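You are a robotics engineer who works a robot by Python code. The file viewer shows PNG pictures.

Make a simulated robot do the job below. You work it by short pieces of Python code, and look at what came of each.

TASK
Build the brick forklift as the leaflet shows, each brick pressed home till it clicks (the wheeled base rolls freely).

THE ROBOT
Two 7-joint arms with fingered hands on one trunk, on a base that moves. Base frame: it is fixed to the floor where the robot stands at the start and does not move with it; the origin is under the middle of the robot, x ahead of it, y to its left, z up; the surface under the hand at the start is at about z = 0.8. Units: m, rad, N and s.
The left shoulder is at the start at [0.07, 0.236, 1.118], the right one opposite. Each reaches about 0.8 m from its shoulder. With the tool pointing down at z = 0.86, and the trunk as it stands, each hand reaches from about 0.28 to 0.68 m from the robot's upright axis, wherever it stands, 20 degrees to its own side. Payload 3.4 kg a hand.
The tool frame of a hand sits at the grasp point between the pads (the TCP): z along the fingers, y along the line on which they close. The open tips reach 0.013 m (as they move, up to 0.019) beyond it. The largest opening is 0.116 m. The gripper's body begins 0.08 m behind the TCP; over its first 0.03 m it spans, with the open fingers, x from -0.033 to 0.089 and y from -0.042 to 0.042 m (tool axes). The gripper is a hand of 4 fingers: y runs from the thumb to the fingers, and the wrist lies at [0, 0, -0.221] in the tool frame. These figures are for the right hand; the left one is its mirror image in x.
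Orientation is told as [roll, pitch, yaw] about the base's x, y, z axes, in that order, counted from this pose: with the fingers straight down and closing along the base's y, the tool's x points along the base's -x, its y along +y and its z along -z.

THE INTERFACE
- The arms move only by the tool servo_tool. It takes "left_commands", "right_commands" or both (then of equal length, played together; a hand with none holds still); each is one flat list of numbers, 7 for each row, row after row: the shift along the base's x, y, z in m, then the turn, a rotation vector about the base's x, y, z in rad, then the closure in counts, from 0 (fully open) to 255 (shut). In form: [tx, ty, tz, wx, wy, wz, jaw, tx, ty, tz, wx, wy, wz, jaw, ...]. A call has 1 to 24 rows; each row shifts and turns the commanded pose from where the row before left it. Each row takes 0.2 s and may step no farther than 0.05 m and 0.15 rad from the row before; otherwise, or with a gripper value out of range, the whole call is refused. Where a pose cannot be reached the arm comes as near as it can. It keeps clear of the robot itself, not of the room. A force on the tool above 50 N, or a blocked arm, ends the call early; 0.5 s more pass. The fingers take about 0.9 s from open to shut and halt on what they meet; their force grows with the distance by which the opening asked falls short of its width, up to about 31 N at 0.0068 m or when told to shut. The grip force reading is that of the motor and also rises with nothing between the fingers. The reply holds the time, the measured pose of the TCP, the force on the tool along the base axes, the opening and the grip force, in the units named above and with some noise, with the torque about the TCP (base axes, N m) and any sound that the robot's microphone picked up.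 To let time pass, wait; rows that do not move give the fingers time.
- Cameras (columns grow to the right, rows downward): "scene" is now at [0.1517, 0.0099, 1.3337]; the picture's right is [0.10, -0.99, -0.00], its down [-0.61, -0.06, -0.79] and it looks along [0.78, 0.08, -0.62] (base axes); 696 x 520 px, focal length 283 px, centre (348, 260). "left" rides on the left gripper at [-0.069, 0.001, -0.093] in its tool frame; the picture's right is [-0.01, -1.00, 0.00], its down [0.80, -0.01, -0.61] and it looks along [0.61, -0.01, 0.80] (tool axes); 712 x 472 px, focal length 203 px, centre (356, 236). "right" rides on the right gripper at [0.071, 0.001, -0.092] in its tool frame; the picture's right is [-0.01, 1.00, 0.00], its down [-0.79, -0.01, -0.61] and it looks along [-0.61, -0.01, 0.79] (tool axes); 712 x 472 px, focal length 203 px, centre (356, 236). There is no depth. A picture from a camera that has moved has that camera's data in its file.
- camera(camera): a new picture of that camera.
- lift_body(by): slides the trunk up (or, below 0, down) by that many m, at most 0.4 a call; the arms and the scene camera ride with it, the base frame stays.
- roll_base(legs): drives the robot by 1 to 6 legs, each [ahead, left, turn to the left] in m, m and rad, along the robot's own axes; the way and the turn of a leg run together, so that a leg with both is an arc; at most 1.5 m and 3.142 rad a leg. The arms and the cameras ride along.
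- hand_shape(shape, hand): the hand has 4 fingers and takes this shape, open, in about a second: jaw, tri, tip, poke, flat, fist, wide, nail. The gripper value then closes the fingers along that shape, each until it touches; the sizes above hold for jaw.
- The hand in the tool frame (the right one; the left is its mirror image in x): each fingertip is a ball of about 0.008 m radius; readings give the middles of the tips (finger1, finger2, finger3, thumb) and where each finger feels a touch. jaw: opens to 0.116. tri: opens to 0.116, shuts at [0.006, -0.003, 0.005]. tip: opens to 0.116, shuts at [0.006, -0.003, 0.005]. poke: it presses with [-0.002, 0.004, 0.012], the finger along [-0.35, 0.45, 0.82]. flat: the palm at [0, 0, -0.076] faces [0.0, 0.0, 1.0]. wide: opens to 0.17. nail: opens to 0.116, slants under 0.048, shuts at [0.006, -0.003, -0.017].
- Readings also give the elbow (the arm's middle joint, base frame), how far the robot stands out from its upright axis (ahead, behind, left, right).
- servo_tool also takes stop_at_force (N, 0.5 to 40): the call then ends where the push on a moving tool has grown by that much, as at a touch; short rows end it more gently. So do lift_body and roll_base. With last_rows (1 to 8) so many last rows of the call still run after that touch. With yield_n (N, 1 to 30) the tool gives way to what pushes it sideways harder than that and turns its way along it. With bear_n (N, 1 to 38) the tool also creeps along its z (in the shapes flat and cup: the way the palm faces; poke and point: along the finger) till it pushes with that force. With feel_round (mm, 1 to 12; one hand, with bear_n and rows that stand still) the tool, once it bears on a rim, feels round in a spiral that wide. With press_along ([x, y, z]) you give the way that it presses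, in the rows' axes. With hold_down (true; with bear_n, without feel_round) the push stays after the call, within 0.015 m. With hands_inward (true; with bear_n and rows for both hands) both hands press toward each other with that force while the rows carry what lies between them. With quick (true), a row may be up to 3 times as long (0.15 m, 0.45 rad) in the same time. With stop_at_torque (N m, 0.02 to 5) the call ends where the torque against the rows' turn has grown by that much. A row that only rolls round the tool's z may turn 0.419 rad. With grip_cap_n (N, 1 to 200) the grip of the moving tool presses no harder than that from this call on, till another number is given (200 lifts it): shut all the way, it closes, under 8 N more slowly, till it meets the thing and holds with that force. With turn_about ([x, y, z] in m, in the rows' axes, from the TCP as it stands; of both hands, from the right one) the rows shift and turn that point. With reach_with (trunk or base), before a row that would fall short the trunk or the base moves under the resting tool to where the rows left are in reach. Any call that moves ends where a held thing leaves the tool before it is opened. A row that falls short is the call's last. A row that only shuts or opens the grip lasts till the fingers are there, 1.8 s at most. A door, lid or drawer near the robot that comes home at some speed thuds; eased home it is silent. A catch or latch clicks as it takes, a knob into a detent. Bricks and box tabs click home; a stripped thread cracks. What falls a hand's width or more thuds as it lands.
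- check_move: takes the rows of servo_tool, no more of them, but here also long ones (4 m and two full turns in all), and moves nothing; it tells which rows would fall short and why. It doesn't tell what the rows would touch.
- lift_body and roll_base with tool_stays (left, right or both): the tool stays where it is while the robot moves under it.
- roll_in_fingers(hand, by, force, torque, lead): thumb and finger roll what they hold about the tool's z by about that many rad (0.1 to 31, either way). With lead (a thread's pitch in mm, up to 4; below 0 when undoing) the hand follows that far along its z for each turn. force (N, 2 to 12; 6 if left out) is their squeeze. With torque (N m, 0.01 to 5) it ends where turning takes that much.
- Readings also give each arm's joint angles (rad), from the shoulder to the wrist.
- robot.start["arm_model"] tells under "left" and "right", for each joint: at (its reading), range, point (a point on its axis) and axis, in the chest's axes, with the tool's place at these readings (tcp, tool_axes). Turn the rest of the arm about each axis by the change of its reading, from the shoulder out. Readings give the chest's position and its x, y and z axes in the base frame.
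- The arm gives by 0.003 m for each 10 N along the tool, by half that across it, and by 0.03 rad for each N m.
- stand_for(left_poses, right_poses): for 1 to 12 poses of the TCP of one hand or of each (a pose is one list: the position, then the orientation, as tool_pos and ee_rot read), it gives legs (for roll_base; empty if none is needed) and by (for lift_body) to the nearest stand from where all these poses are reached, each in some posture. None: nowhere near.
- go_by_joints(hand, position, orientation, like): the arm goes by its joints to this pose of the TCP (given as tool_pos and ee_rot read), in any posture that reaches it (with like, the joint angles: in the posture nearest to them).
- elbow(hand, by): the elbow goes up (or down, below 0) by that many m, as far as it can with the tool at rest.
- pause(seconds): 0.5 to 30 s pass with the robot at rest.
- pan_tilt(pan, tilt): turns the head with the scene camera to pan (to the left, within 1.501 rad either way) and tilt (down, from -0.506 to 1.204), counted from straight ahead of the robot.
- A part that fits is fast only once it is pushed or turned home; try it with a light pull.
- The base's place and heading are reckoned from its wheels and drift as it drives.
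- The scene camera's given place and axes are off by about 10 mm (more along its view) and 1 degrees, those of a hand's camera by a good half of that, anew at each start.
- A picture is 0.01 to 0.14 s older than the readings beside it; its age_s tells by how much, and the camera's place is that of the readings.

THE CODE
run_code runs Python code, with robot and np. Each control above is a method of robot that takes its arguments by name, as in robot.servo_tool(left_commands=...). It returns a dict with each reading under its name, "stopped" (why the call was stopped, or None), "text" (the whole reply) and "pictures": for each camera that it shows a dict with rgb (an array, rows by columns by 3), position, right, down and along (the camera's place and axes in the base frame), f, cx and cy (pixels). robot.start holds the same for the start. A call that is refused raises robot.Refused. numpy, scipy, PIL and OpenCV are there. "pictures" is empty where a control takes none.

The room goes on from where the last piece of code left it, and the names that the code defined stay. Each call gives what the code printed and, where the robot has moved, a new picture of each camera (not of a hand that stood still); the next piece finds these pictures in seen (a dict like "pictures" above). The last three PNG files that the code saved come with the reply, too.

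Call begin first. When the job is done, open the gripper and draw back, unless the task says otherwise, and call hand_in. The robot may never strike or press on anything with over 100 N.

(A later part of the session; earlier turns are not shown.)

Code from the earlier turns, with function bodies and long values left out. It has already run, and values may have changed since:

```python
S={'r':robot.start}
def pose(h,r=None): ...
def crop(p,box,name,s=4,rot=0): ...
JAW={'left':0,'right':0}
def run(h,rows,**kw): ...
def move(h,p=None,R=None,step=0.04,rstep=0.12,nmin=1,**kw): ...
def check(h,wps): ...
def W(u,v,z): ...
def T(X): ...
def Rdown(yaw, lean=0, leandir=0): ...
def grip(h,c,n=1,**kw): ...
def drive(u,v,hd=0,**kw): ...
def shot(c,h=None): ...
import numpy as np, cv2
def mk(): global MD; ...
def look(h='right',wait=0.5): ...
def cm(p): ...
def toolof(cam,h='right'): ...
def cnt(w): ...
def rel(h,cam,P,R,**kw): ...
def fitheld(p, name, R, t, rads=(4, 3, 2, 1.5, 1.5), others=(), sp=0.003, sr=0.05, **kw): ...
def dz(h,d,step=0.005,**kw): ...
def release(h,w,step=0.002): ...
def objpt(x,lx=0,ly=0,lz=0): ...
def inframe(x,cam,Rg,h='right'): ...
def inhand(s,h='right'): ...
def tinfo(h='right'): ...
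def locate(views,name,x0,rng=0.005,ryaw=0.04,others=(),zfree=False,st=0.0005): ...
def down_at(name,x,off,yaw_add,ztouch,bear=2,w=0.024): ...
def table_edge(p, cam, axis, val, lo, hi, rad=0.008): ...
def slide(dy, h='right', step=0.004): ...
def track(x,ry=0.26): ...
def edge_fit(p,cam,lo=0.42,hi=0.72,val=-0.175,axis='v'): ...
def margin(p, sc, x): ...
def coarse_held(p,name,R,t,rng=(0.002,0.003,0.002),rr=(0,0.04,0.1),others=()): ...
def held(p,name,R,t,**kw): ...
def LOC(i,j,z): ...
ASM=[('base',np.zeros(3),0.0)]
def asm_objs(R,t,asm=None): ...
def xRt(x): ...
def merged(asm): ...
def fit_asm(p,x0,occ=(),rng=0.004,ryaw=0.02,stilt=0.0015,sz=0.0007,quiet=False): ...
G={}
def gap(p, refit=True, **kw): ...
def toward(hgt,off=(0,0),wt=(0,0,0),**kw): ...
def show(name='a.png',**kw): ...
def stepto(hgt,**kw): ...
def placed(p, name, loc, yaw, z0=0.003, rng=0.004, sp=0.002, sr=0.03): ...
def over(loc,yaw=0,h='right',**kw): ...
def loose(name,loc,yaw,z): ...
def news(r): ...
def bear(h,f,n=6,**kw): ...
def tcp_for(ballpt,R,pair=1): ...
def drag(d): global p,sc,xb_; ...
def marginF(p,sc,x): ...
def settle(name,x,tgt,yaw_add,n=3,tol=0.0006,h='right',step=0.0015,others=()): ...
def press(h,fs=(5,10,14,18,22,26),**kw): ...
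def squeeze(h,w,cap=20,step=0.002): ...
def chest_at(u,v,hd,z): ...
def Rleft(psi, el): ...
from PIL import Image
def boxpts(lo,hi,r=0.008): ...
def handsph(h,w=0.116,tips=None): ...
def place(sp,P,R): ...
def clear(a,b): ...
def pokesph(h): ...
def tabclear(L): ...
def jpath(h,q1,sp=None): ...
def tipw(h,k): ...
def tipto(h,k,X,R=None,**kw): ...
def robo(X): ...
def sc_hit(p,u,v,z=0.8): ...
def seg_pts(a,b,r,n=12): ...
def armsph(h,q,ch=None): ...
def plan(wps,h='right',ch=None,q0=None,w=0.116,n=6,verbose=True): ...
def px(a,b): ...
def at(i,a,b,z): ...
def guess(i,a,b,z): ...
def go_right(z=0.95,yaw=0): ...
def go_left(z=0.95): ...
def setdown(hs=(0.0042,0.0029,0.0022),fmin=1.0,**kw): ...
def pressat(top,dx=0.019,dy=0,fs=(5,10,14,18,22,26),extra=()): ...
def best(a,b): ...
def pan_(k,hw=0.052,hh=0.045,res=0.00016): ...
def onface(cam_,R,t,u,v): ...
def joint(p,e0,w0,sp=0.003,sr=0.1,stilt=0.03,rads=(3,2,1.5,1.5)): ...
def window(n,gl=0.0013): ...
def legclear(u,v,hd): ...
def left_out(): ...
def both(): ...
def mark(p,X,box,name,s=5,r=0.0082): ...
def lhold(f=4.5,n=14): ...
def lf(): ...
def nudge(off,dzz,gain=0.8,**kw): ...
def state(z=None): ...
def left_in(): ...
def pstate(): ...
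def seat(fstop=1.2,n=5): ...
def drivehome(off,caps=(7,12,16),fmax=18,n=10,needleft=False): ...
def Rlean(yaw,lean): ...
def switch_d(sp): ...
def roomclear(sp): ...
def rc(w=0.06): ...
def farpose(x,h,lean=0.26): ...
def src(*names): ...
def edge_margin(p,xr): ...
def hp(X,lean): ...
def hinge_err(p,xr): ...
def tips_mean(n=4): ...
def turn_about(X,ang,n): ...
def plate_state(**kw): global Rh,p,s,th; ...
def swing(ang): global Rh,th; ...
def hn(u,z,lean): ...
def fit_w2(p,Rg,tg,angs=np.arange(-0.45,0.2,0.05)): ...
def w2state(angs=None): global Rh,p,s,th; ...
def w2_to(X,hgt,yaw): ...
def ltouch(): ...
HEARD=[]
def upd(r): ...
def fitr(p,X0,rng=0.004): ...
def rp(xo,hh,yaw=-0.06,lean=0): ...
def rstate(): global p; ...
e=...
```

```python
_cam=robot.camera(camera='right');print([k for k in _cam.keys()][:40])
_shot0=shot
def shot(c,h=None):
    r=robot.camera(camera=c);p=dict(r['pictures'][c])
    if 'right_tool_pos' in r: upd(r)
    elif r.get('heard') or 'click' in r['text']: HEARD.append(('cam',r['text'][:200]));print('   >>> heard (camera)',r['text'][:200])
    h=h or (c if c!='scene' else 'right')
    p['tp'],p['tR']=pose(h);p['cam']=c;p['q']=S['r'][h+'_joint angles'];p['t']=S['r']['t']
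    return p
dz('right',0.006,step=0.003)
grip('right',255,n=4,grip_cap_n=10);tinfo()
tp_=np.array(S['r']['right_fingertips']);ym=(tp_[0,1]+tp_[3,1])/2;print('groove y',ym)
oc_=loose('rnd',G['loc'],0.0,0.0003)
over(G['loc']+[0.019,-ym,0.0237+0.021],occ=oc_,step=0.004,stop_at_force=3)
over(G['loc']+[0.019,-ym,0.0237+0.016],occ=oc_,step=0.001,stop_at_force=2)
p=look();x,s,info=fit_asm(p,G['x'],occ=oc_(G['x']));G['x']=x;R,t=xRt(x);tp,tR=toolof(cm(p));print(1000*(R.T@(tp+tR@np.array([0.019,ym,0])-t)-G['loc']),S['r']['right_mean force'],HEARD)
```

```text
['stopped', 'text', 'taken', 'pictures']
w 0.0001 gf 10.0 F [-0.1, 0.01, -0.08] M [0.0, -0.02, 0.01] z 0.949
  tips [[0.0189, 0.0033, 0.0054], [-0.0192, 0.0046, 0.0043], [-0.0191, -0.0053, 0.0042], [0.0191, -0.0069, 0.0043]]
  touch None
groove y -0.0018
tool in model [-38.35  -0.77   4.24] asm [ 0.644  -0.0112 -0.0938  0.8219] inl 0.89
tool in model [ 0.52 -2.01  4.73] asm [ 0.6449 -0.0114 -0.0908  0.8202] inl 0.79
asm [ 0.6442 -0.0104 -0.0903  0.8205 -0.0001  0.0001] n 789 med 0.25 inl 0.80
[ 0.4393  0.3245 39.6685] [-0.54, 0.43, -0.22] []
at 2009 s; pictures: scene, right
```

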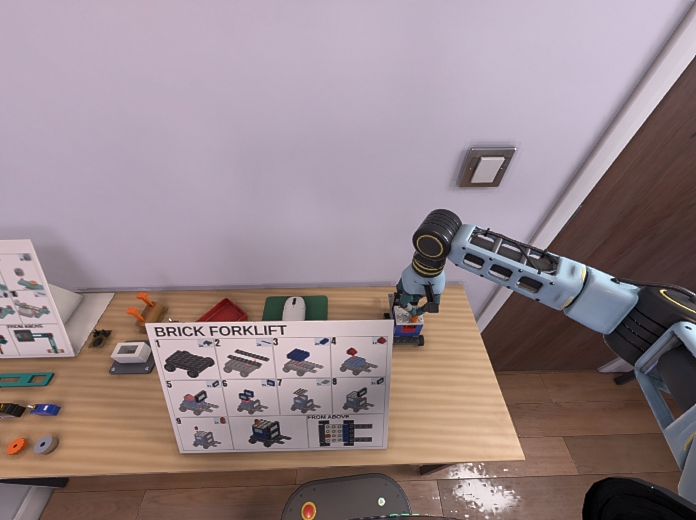

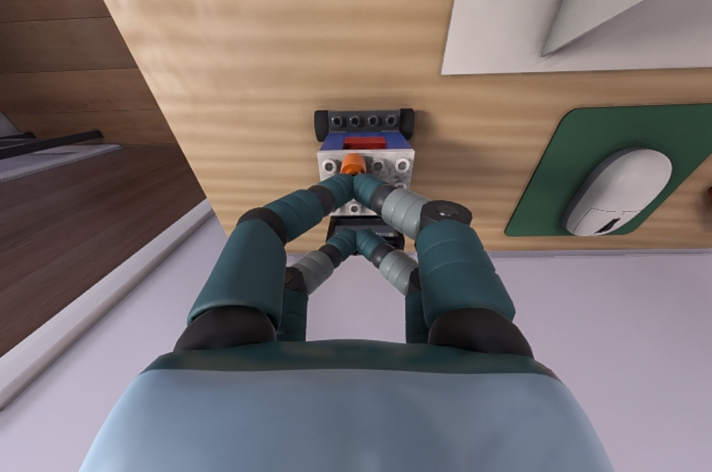

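```python
r=press('right',fs=(2,3,5,7,10));tinfo();print(HEARD)
p=look();x,s,info=fit_asm(p,G['x'],occ=oc_(G['x']));G['x']=x;R,t=xRt(x);tp,tR=toolof(cm(p));print(1000*(R.T@(tp+tR@np.array([0.019,ym,0])-t)-G['loc']),HEARD)
```

```text
>>> heard click at 2010.0
bear 2 T [ 0.6407 -0.0169  0.9391] F [-0.01, 0.13, 0.32] [-1.0, 0.0, 3.3] M [-0.01, 0.05, 0.04] w 0.0001 {'heard': 'click'}
w 0.0001 gf 10.0 F [-0.01, 0.13, 0.32] M [-0.01, 0.05, 0.04] z 0.9391
  tips [[0.0189, 0.0033, 0.0054], [-0.0192, 0.0046, 0.0043], [-0.0191, -0.0053, 0.0042], [0.0193, -0.0063, 0.0042]]
  touch None
[(2010.0, 'click')]
asm [ 0.6435 -0.0108 -0.0888  0.8208 -0.0001  0.0005] n 786 med 0.27 inl 0.79
[ 0.1213  0.2274 37.353 ] [(2010.0, 'click')]
at 2011 s; pictures: scene
```

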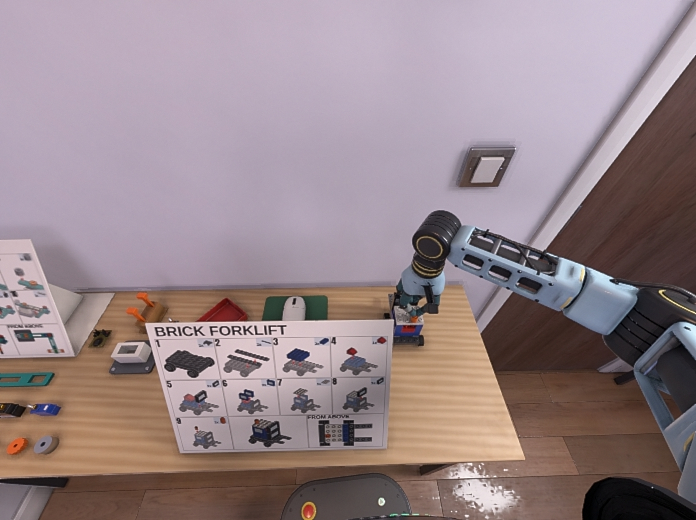

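```python
r=bear('right',5,n=5)
dz('right',0.004,step=0.001);dz('right',0.02,step=0.005);grip('right',cnt(0.07),n=4,grip_cap_n=3)
y=placed(look(),'rnd',G['loc'],0.0,z0=0.0,rng=0.004,sp=0.0005,sr=0.01);show(pad=20)
ASM.append(('rnd',G['loc'].copy(),0.0));MD['asm']=merged(ASM);rc(0.07);print(HEARD)
```

```text
bear 5 T [ 0.6407 -0.0169  0.9387] F [-0.28, -0.91, 4.25] [-0.6, -1.4, 5.5] M [0.01, 0.13, 0.0] w 0.0001 {}
asm [ 0.6444 -0.0108 -0.0911  0.8203] PART mm [-0.02  0.09  0.01] rot [-0.0008 -0.0021  0.    ] sd [ 0.33  0.18  0.85  8.46  9.02 10.  ] n 1201 med 0.23 inl 0.84
hand e1 0.055 e2 0.786 wall 0.099 | arm e1 0.114 e2 0.818 wall 0.114 switch 0.111 [0.998, 0.784, -1.192, 1.752, 1.168, -1.595, -0.595] elbow [ 0.424 -0.233  1.183]
[(2010.0, 'click')]
at 2017 s; pictures: scene, right, a.png
```

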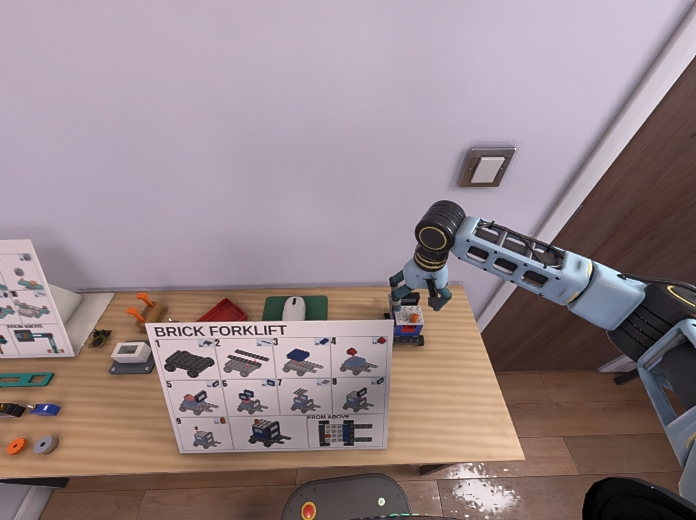

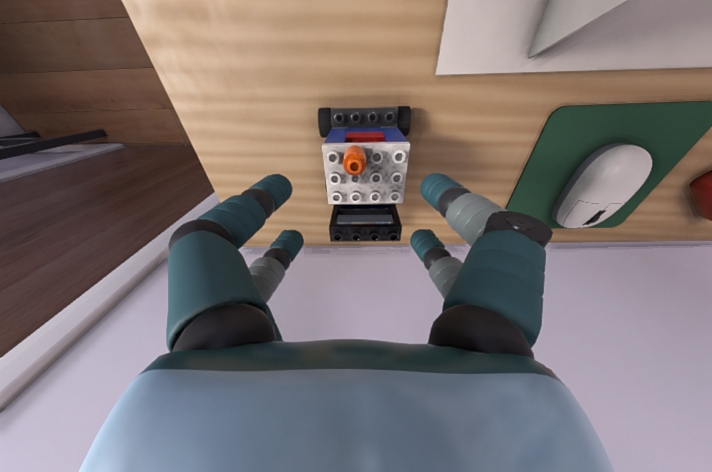

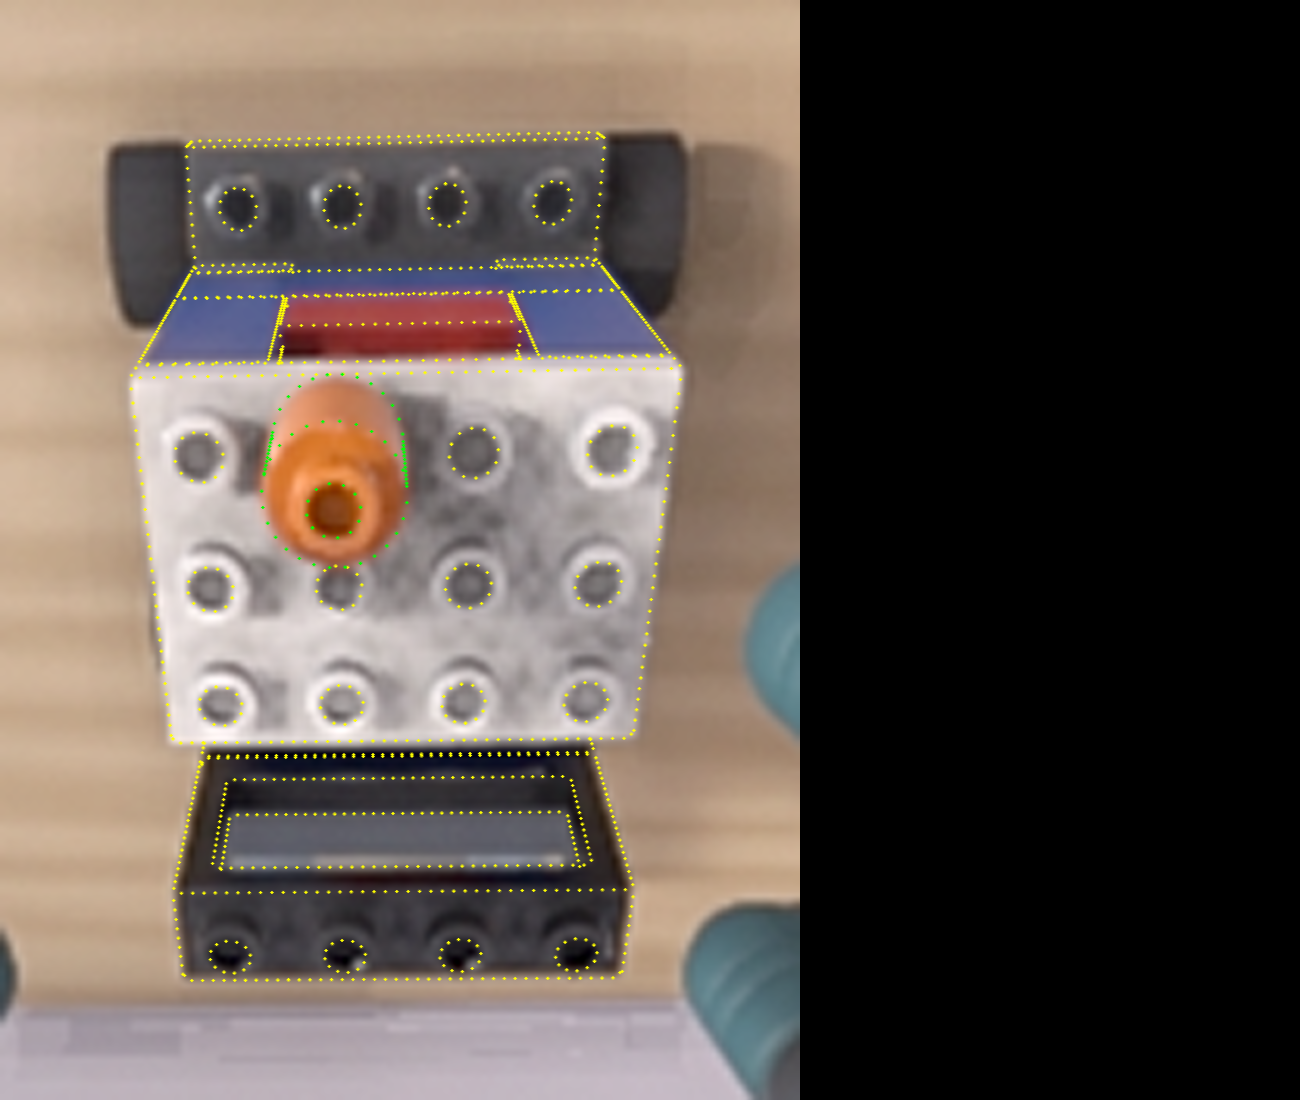

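```python
pA=G['p'];xA=G['x'].copy()
yy=np.pi/2+G['x'][2];R,t=xRt(G['x']);Xs=T(t+R@np.array([0.012,-0.088,0]))
wps=[(W(0.62,-0.06,0.975),Rdown(-0.09)),(W(0.61,-0.10,0.97),Rdown(0.7)),(W(0.63,-0.11,0.96),Rdown(yy)),(W(Xs[0],Xs[1]-0.01,0.92),Rlean(yy,0.3)),(W(Xs[0],Xs[1],0.885),Rlean(yy,0.5))]
q=plan(wps,w=0.10);print('switch',switch_d(armsph('right',q)))
MS=place(np.c_[MD['asm'].X[::5],np.full(len(MD['asm'].X[::5]),0.002)],t,R)
print('model',[round(float(clear(place(handsph('right',0.10),P_w,R_w),MS)[0]),3) for P_w,R_w in wps],'table',[round(float(place(handsph('right',0.10),P_w,R_w)[:,2].min()-0.81),3) for P_w,R_w in wps])
r=check('right',wps)
```

```text
[ 0.62  -0.06   0.975] q [ 1.32  0.99 -1.56  1.86  1.38 -1.42 -0.6 ] err 0.0000 margin 0.59 hand e1,e2,wall [ 52. 791. 105.] arm [119. 826. 117.]
[ 0.61 -0.1   0.97] q [ 1.25  1.11 -1.5   1.89  1.37 -1.41 -1.49] err 0.0000 margin 0.59 hand e1,e2,wall [ 74. 834. 122.] arm [147. 872. 133.]
[ 0.63 -0.11  0.96] q [ 1.27  1.07 -1.54  1.78  1.38 -1.38 -2.33] err 0.0000 margin 0.60 hand e1,e2,wall [108. 881. 102.] arm [168. 906. 121.]
[ 0.648 -0.109  0.92 ] q [ 0.93  1.07 -1.22  1.58  1.54 -1.2  -2.65] err 0.0000 margin 0.35 hand e1,e2,wall [136. 892.  84.] arm [181. 920. 109.]
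[ 0.648 -0.099  0.885] q [ 0.6   0.97 -0.87  1.42  1.6  -1.19 -2.89] err 0.0001 margin 0.12 hand e1,e2,wall [137. 902.  85.] arm [219. 971. 109.]
switch 0.12304914526572347
model [0.039, 0.045, 0.056, 0.043, 0.03] table [0.16, 0.155, 0.145, 0.1, 0.062]
every row is in reach
right fingertips at the last pose, as now bent (base frame): [[0.568, -0.231, 0.872], [0.578, -0.199, 0.89], [0.66, -0.224, 0.889], [0.65, -0.256, 0.872]]
at 2017 s; pictures: scene
```

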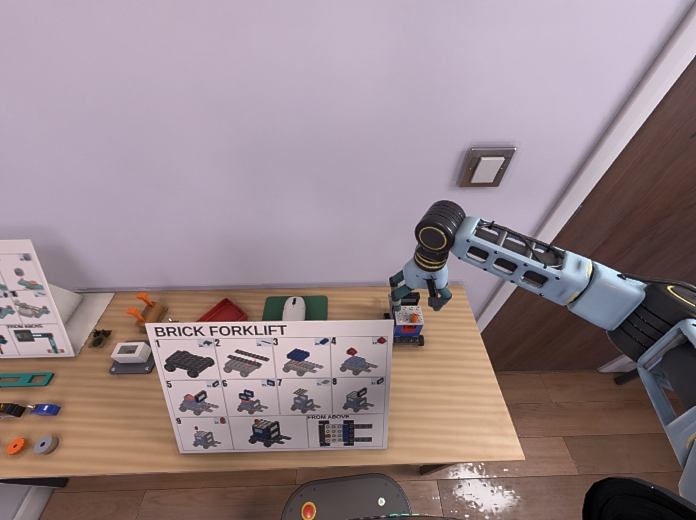

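```python
dz('right',0.012,step=0.005);grip('right',cnt(0.10),n=3)
wps[-1]=(W(Xs[0]-0.005,Xs[1],0.885),Rlean(yy-0.1,0.45))
for P_w,R_w in wps: move('right',P_w,R_w,step=0.012,rstep=0.1,stop_at_force=4)
p=look();x,s,info=fit_asm(p,G['x'],rng=0.006,ryaw=0.02);G['x']=x
pB=p
crop(p,(240,120,480,340),'a.png',s=5.5,rot=180)
full=list(ASM);Mfull=MD['asm']
for k in range(1,len(full)):
    MD['asm']=merged(full[:k]+full[k+1:]);n_,l_,y_=full[k];G['x']=x.copy();print(k,n_,end=' ')
    placed(p,n_,l_,y_,z0=0.0005,rng=0,sp=0.0004,sr=0.005)
MD['asm']=Mfull;G['x']=x
```

```text
asm [ 0.6416 -0.0104 -0.0933  0.8214 -0.0003 -0.0004] n 1620 med 0.29 inl 0.80
1 plate asm [ 0.6416 -0.0104 -0.0936  0.8214] PART mm [ 0.01 -0.32  0.35] rot [-0.0004  0.0006 -0.0005] sd [0.31 0.52 0.35 4.92 3.4  4.31] n 1621 med 0.29 inl 0.81
2 plate asm [ 0.6416 -0.0104 -0.0931  0.8214] PART mm [ 0.05 -0.22  0.14] rot [ 0.0002  0.0009 -0.0005] sd [0.46 0.69 0.43 4.97 4.76 4.93] n 1620 med 0.29 inl 0.80
3 b24 asm [ 0.6416 -0.0104 -0.0932  0.8214] PART mm [-0.16 -0.13  0.03] rot [ 0.0005  0.0002 -0.0002] sd [0.27 0.66 0.48 4.92 4.9  4.9 ] n 1623 med 0.29 inl 0.80
4 b24 asm [ 0.6416 -0.0104 -0.0935  0.8214] PART mm [ 0.35 -0.3   0.11] rot [-0.0003  0.      0.0005] sd [0.23 0.64 0.39 4.51 4.85 4.45] n 1624 med 0.29 inl 0.81
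5 red asm [ 0.6416 -0.0104 -0.0933  0.8214] PART mm [0.  0.  0.5] rot [0. 0. 0.] sd [0.8 0.8 0.8 5.  5.  5. ] n 1620 med 0.29 inl 0.80
6 win4 asm [ 0.6416 -0.0104 -0.093   0.8214] PART mm [ 0.04 -0.17  0.26] rot [-0.0001  0.0005 -0.0013] sd [0.23 0.67 0.47 4.84 4.47 3.66] n 1619 med 0.29 inl 0.81
7 win3 asm [ 0.6416 -0.0104 -0.0937  0.8214] PART mm [ 0.07 -0.61  0.24] rot [-0.0023 -0.0008 -0.0005] sd [0.15 0.51 0.25 4.82 4.23 4.91] n 1624 med 0.28 inl 0.81
8 win3 asm [ 0.6416 -0.0104 -0.0933  0.8214] PART mm [0.  0.  0.5] rot [0. 0. 0.] sd [0.8 0.8 0.8 5.  5.  5. ] n 1620 med 0.29 inl 0.80
9 roof asm [ 0.6416 -0.0104 -0.0931  0.8214] PART mm [0.07 0.1  0.22] rot [ 0.0031 -0.0013 -0.0004] sd [0.17 0.67 0.2  3.68 4.24 4.26] n 1622 med 0.29 inl 0.81
10 win4 asm [ 0.6416 -0.0106 -0.0939  0.8215] PART mm [-0.4  -0.33 -0.05] rot [-0.0006  0.0011 -0.0005] sd [0.2  0.67 0.21 3.96 4.13 3.4 ] n 1617 med 0.28 inl 0.81
11 rnd asm [ 0.6416 -0.0104 -0.0933  0.8214] PART mm [-0.09 -0.    0.22] rot [ 0.0002  0.0001 -0.    ] sd [0.21 0.77 0.24 4.97 4.9  5.  ] n 1645 med 0.29 inl 0.80
at 2031 s; pictures: scene, right, a.png
```

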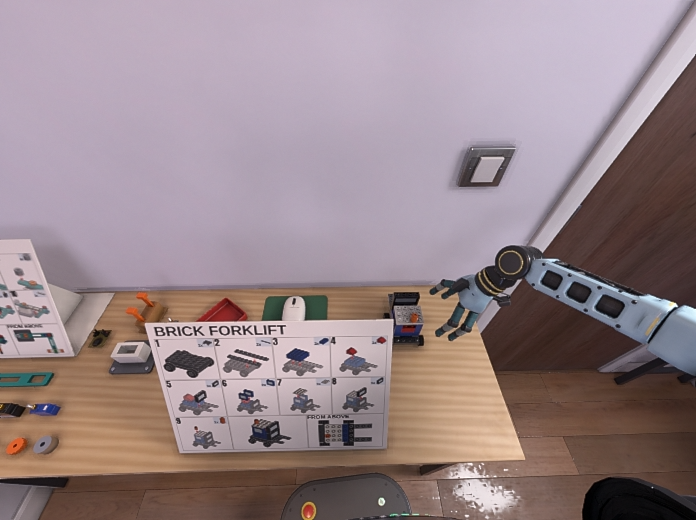

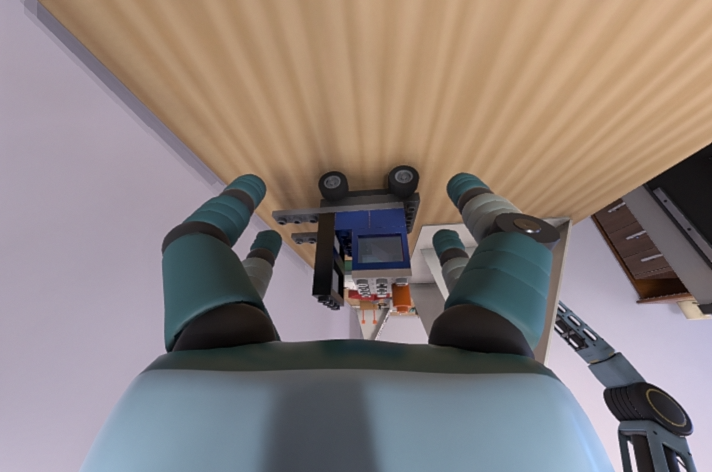

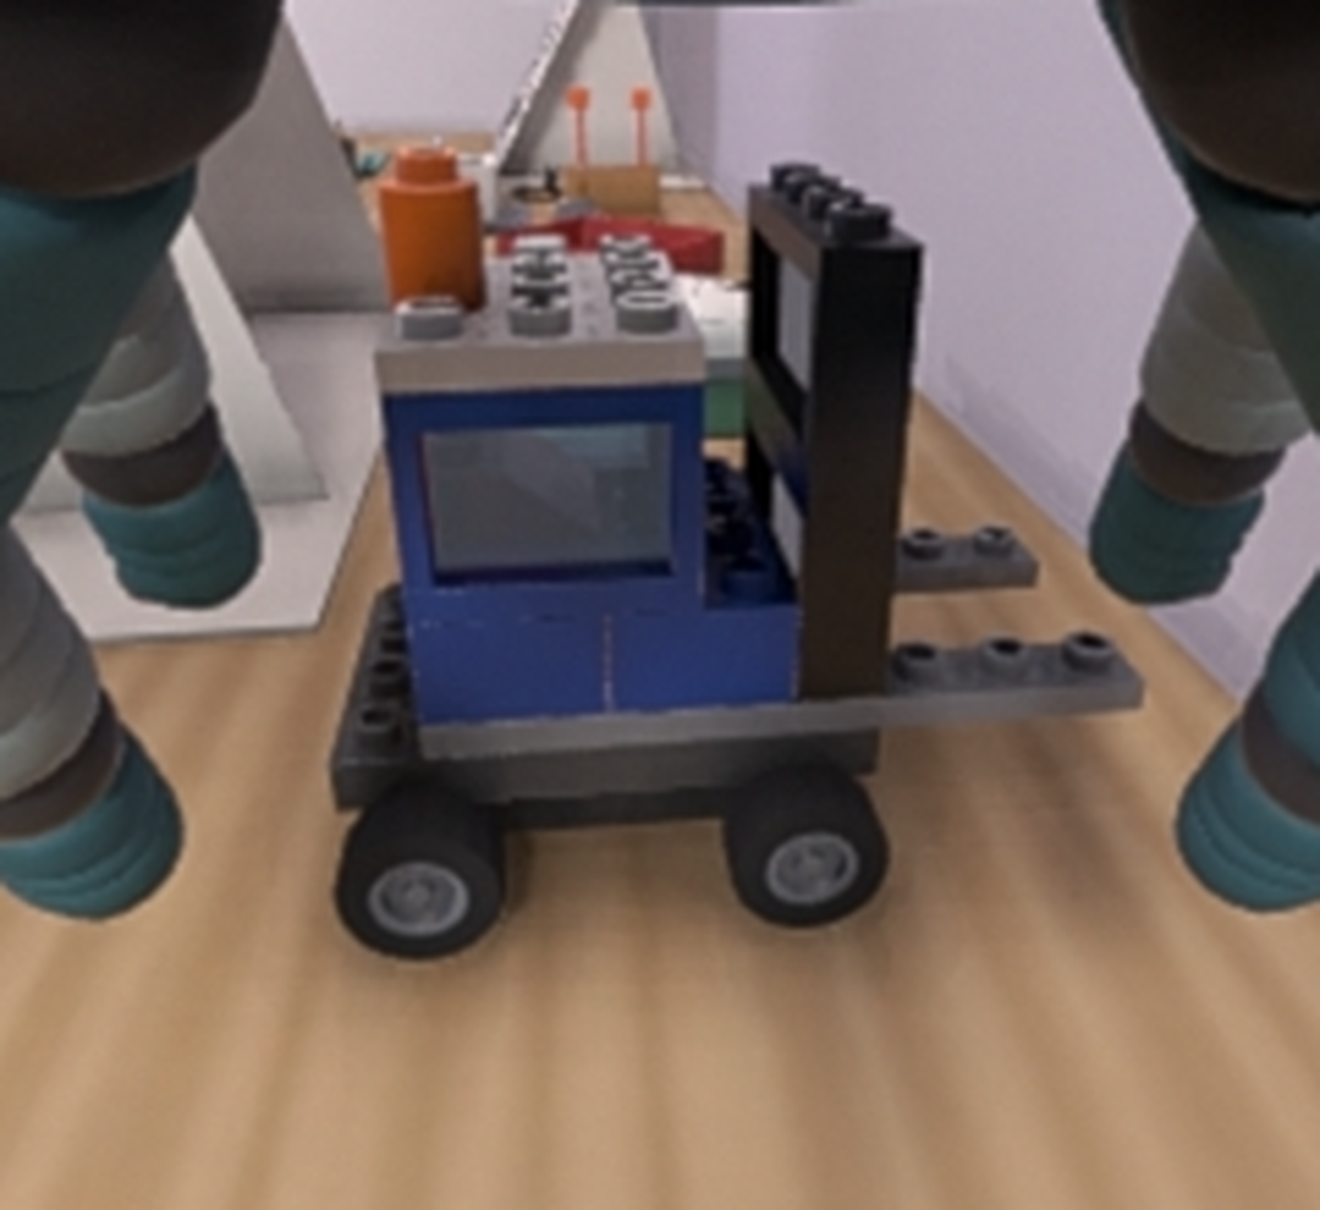

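```python
for P_w,R_w in [wps[3],wps[2],(W(0.59,-0.11,0.97),Rdown(0.7)),(W(0.55,-0.10,0.98),Rdown(0))]: move('right',P_w,R_w,step=0.015,rstep=0.12)
grip('right',0,n=3,grip_cap_n=200)
drive(-0.06,0.18,0)
upd(robot.pan_tilt(pan=0.25,tilt=0.62));upd(robot.pause(seconds=2))
ps=shot('scene');Image.fromarray(ps['rgb']).resize((1392,1040),Image.LANCZOS).save('a.png');print(HEARD,S['r']['right_gripper_width'],T(pose('right')[0]),T(pose('left')[0]))
```

```text
drive [-0.0671  0.1837 -0.012 ] None []
[(2010.0, 'click')] 0.1151 [ 0.3093 -0.1015  0.9797] [-0.0102  0.6383  0.5936]
at 2043 s; pictures: scene, right, left, a.png
```

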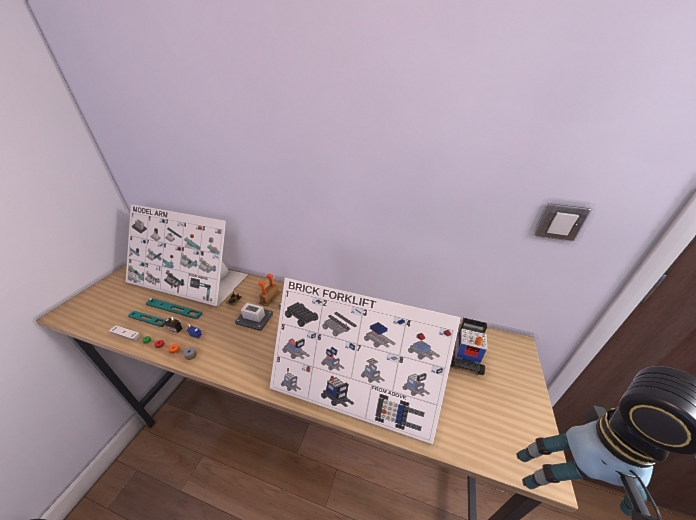

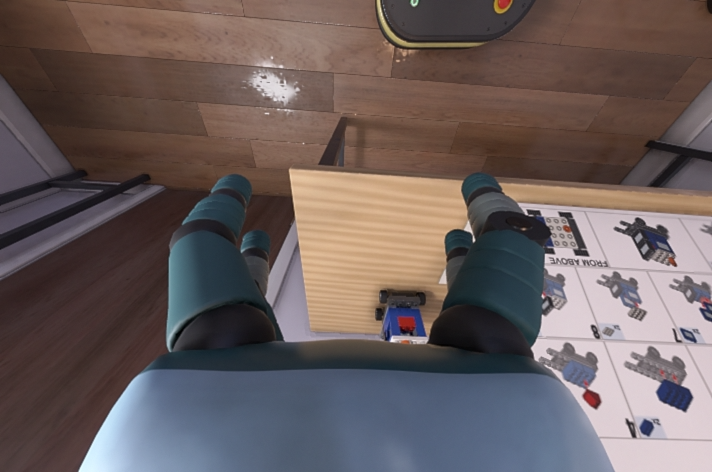

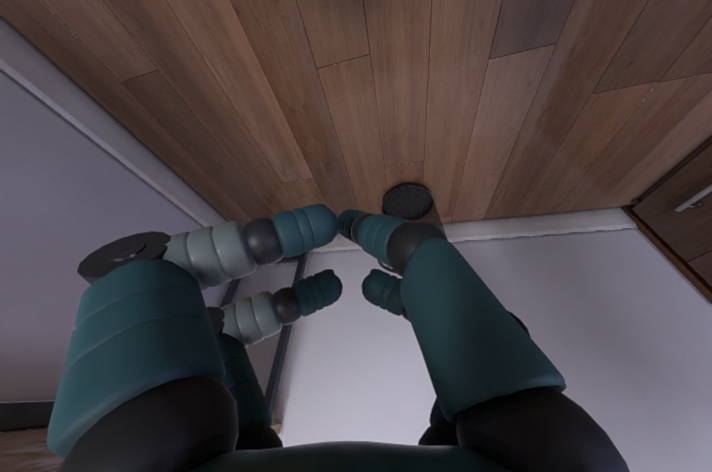

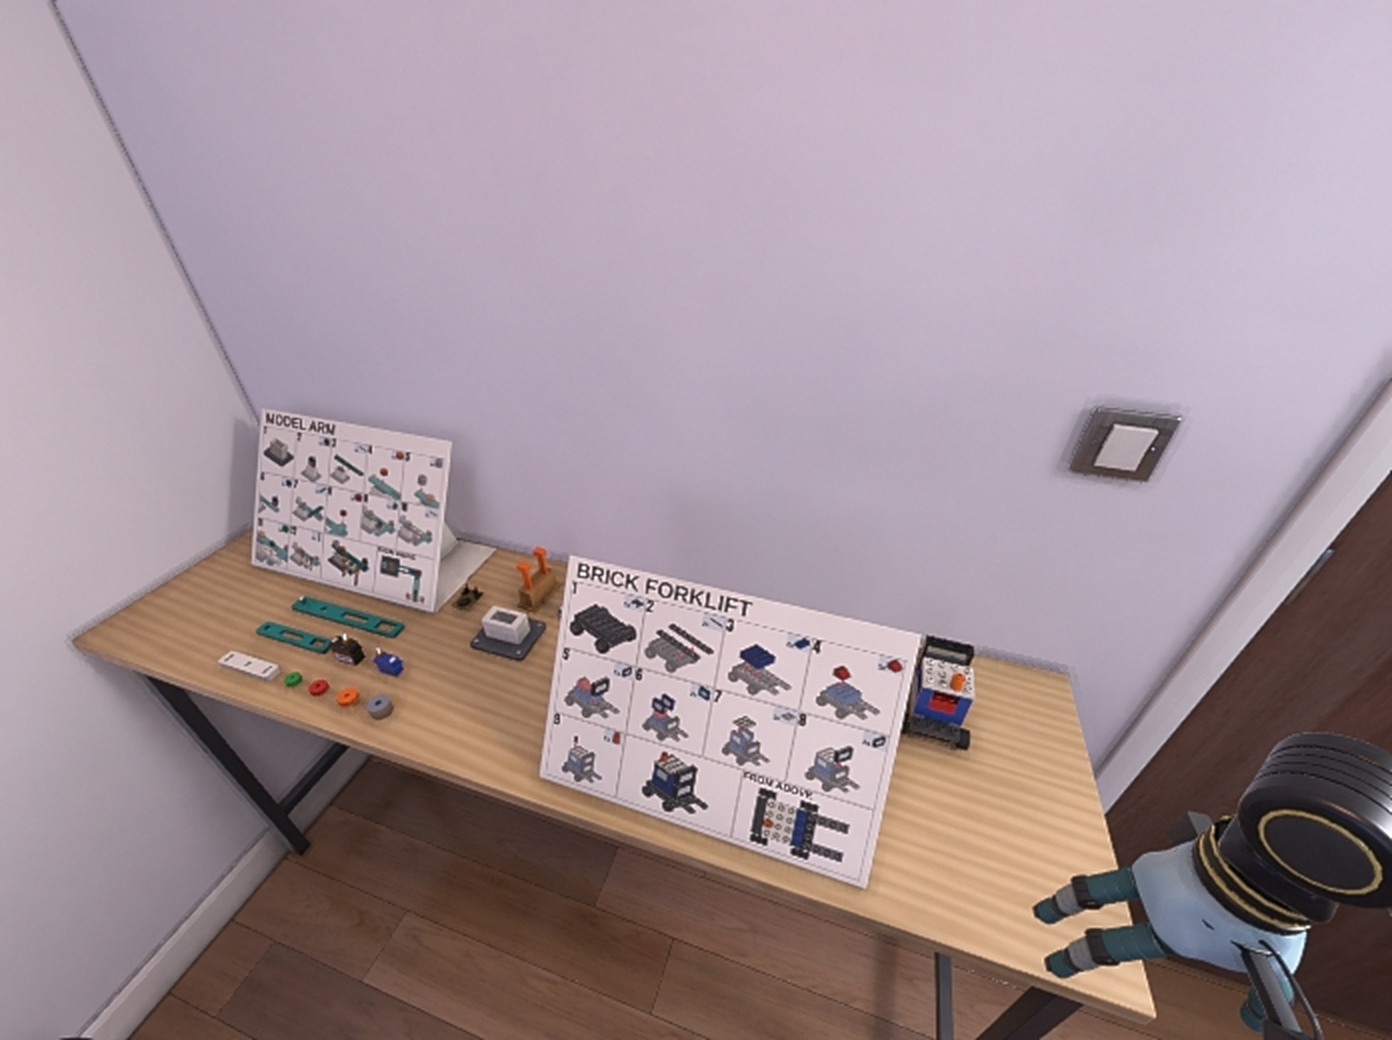

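Request:
hand_in()

```text
Handed in.
```

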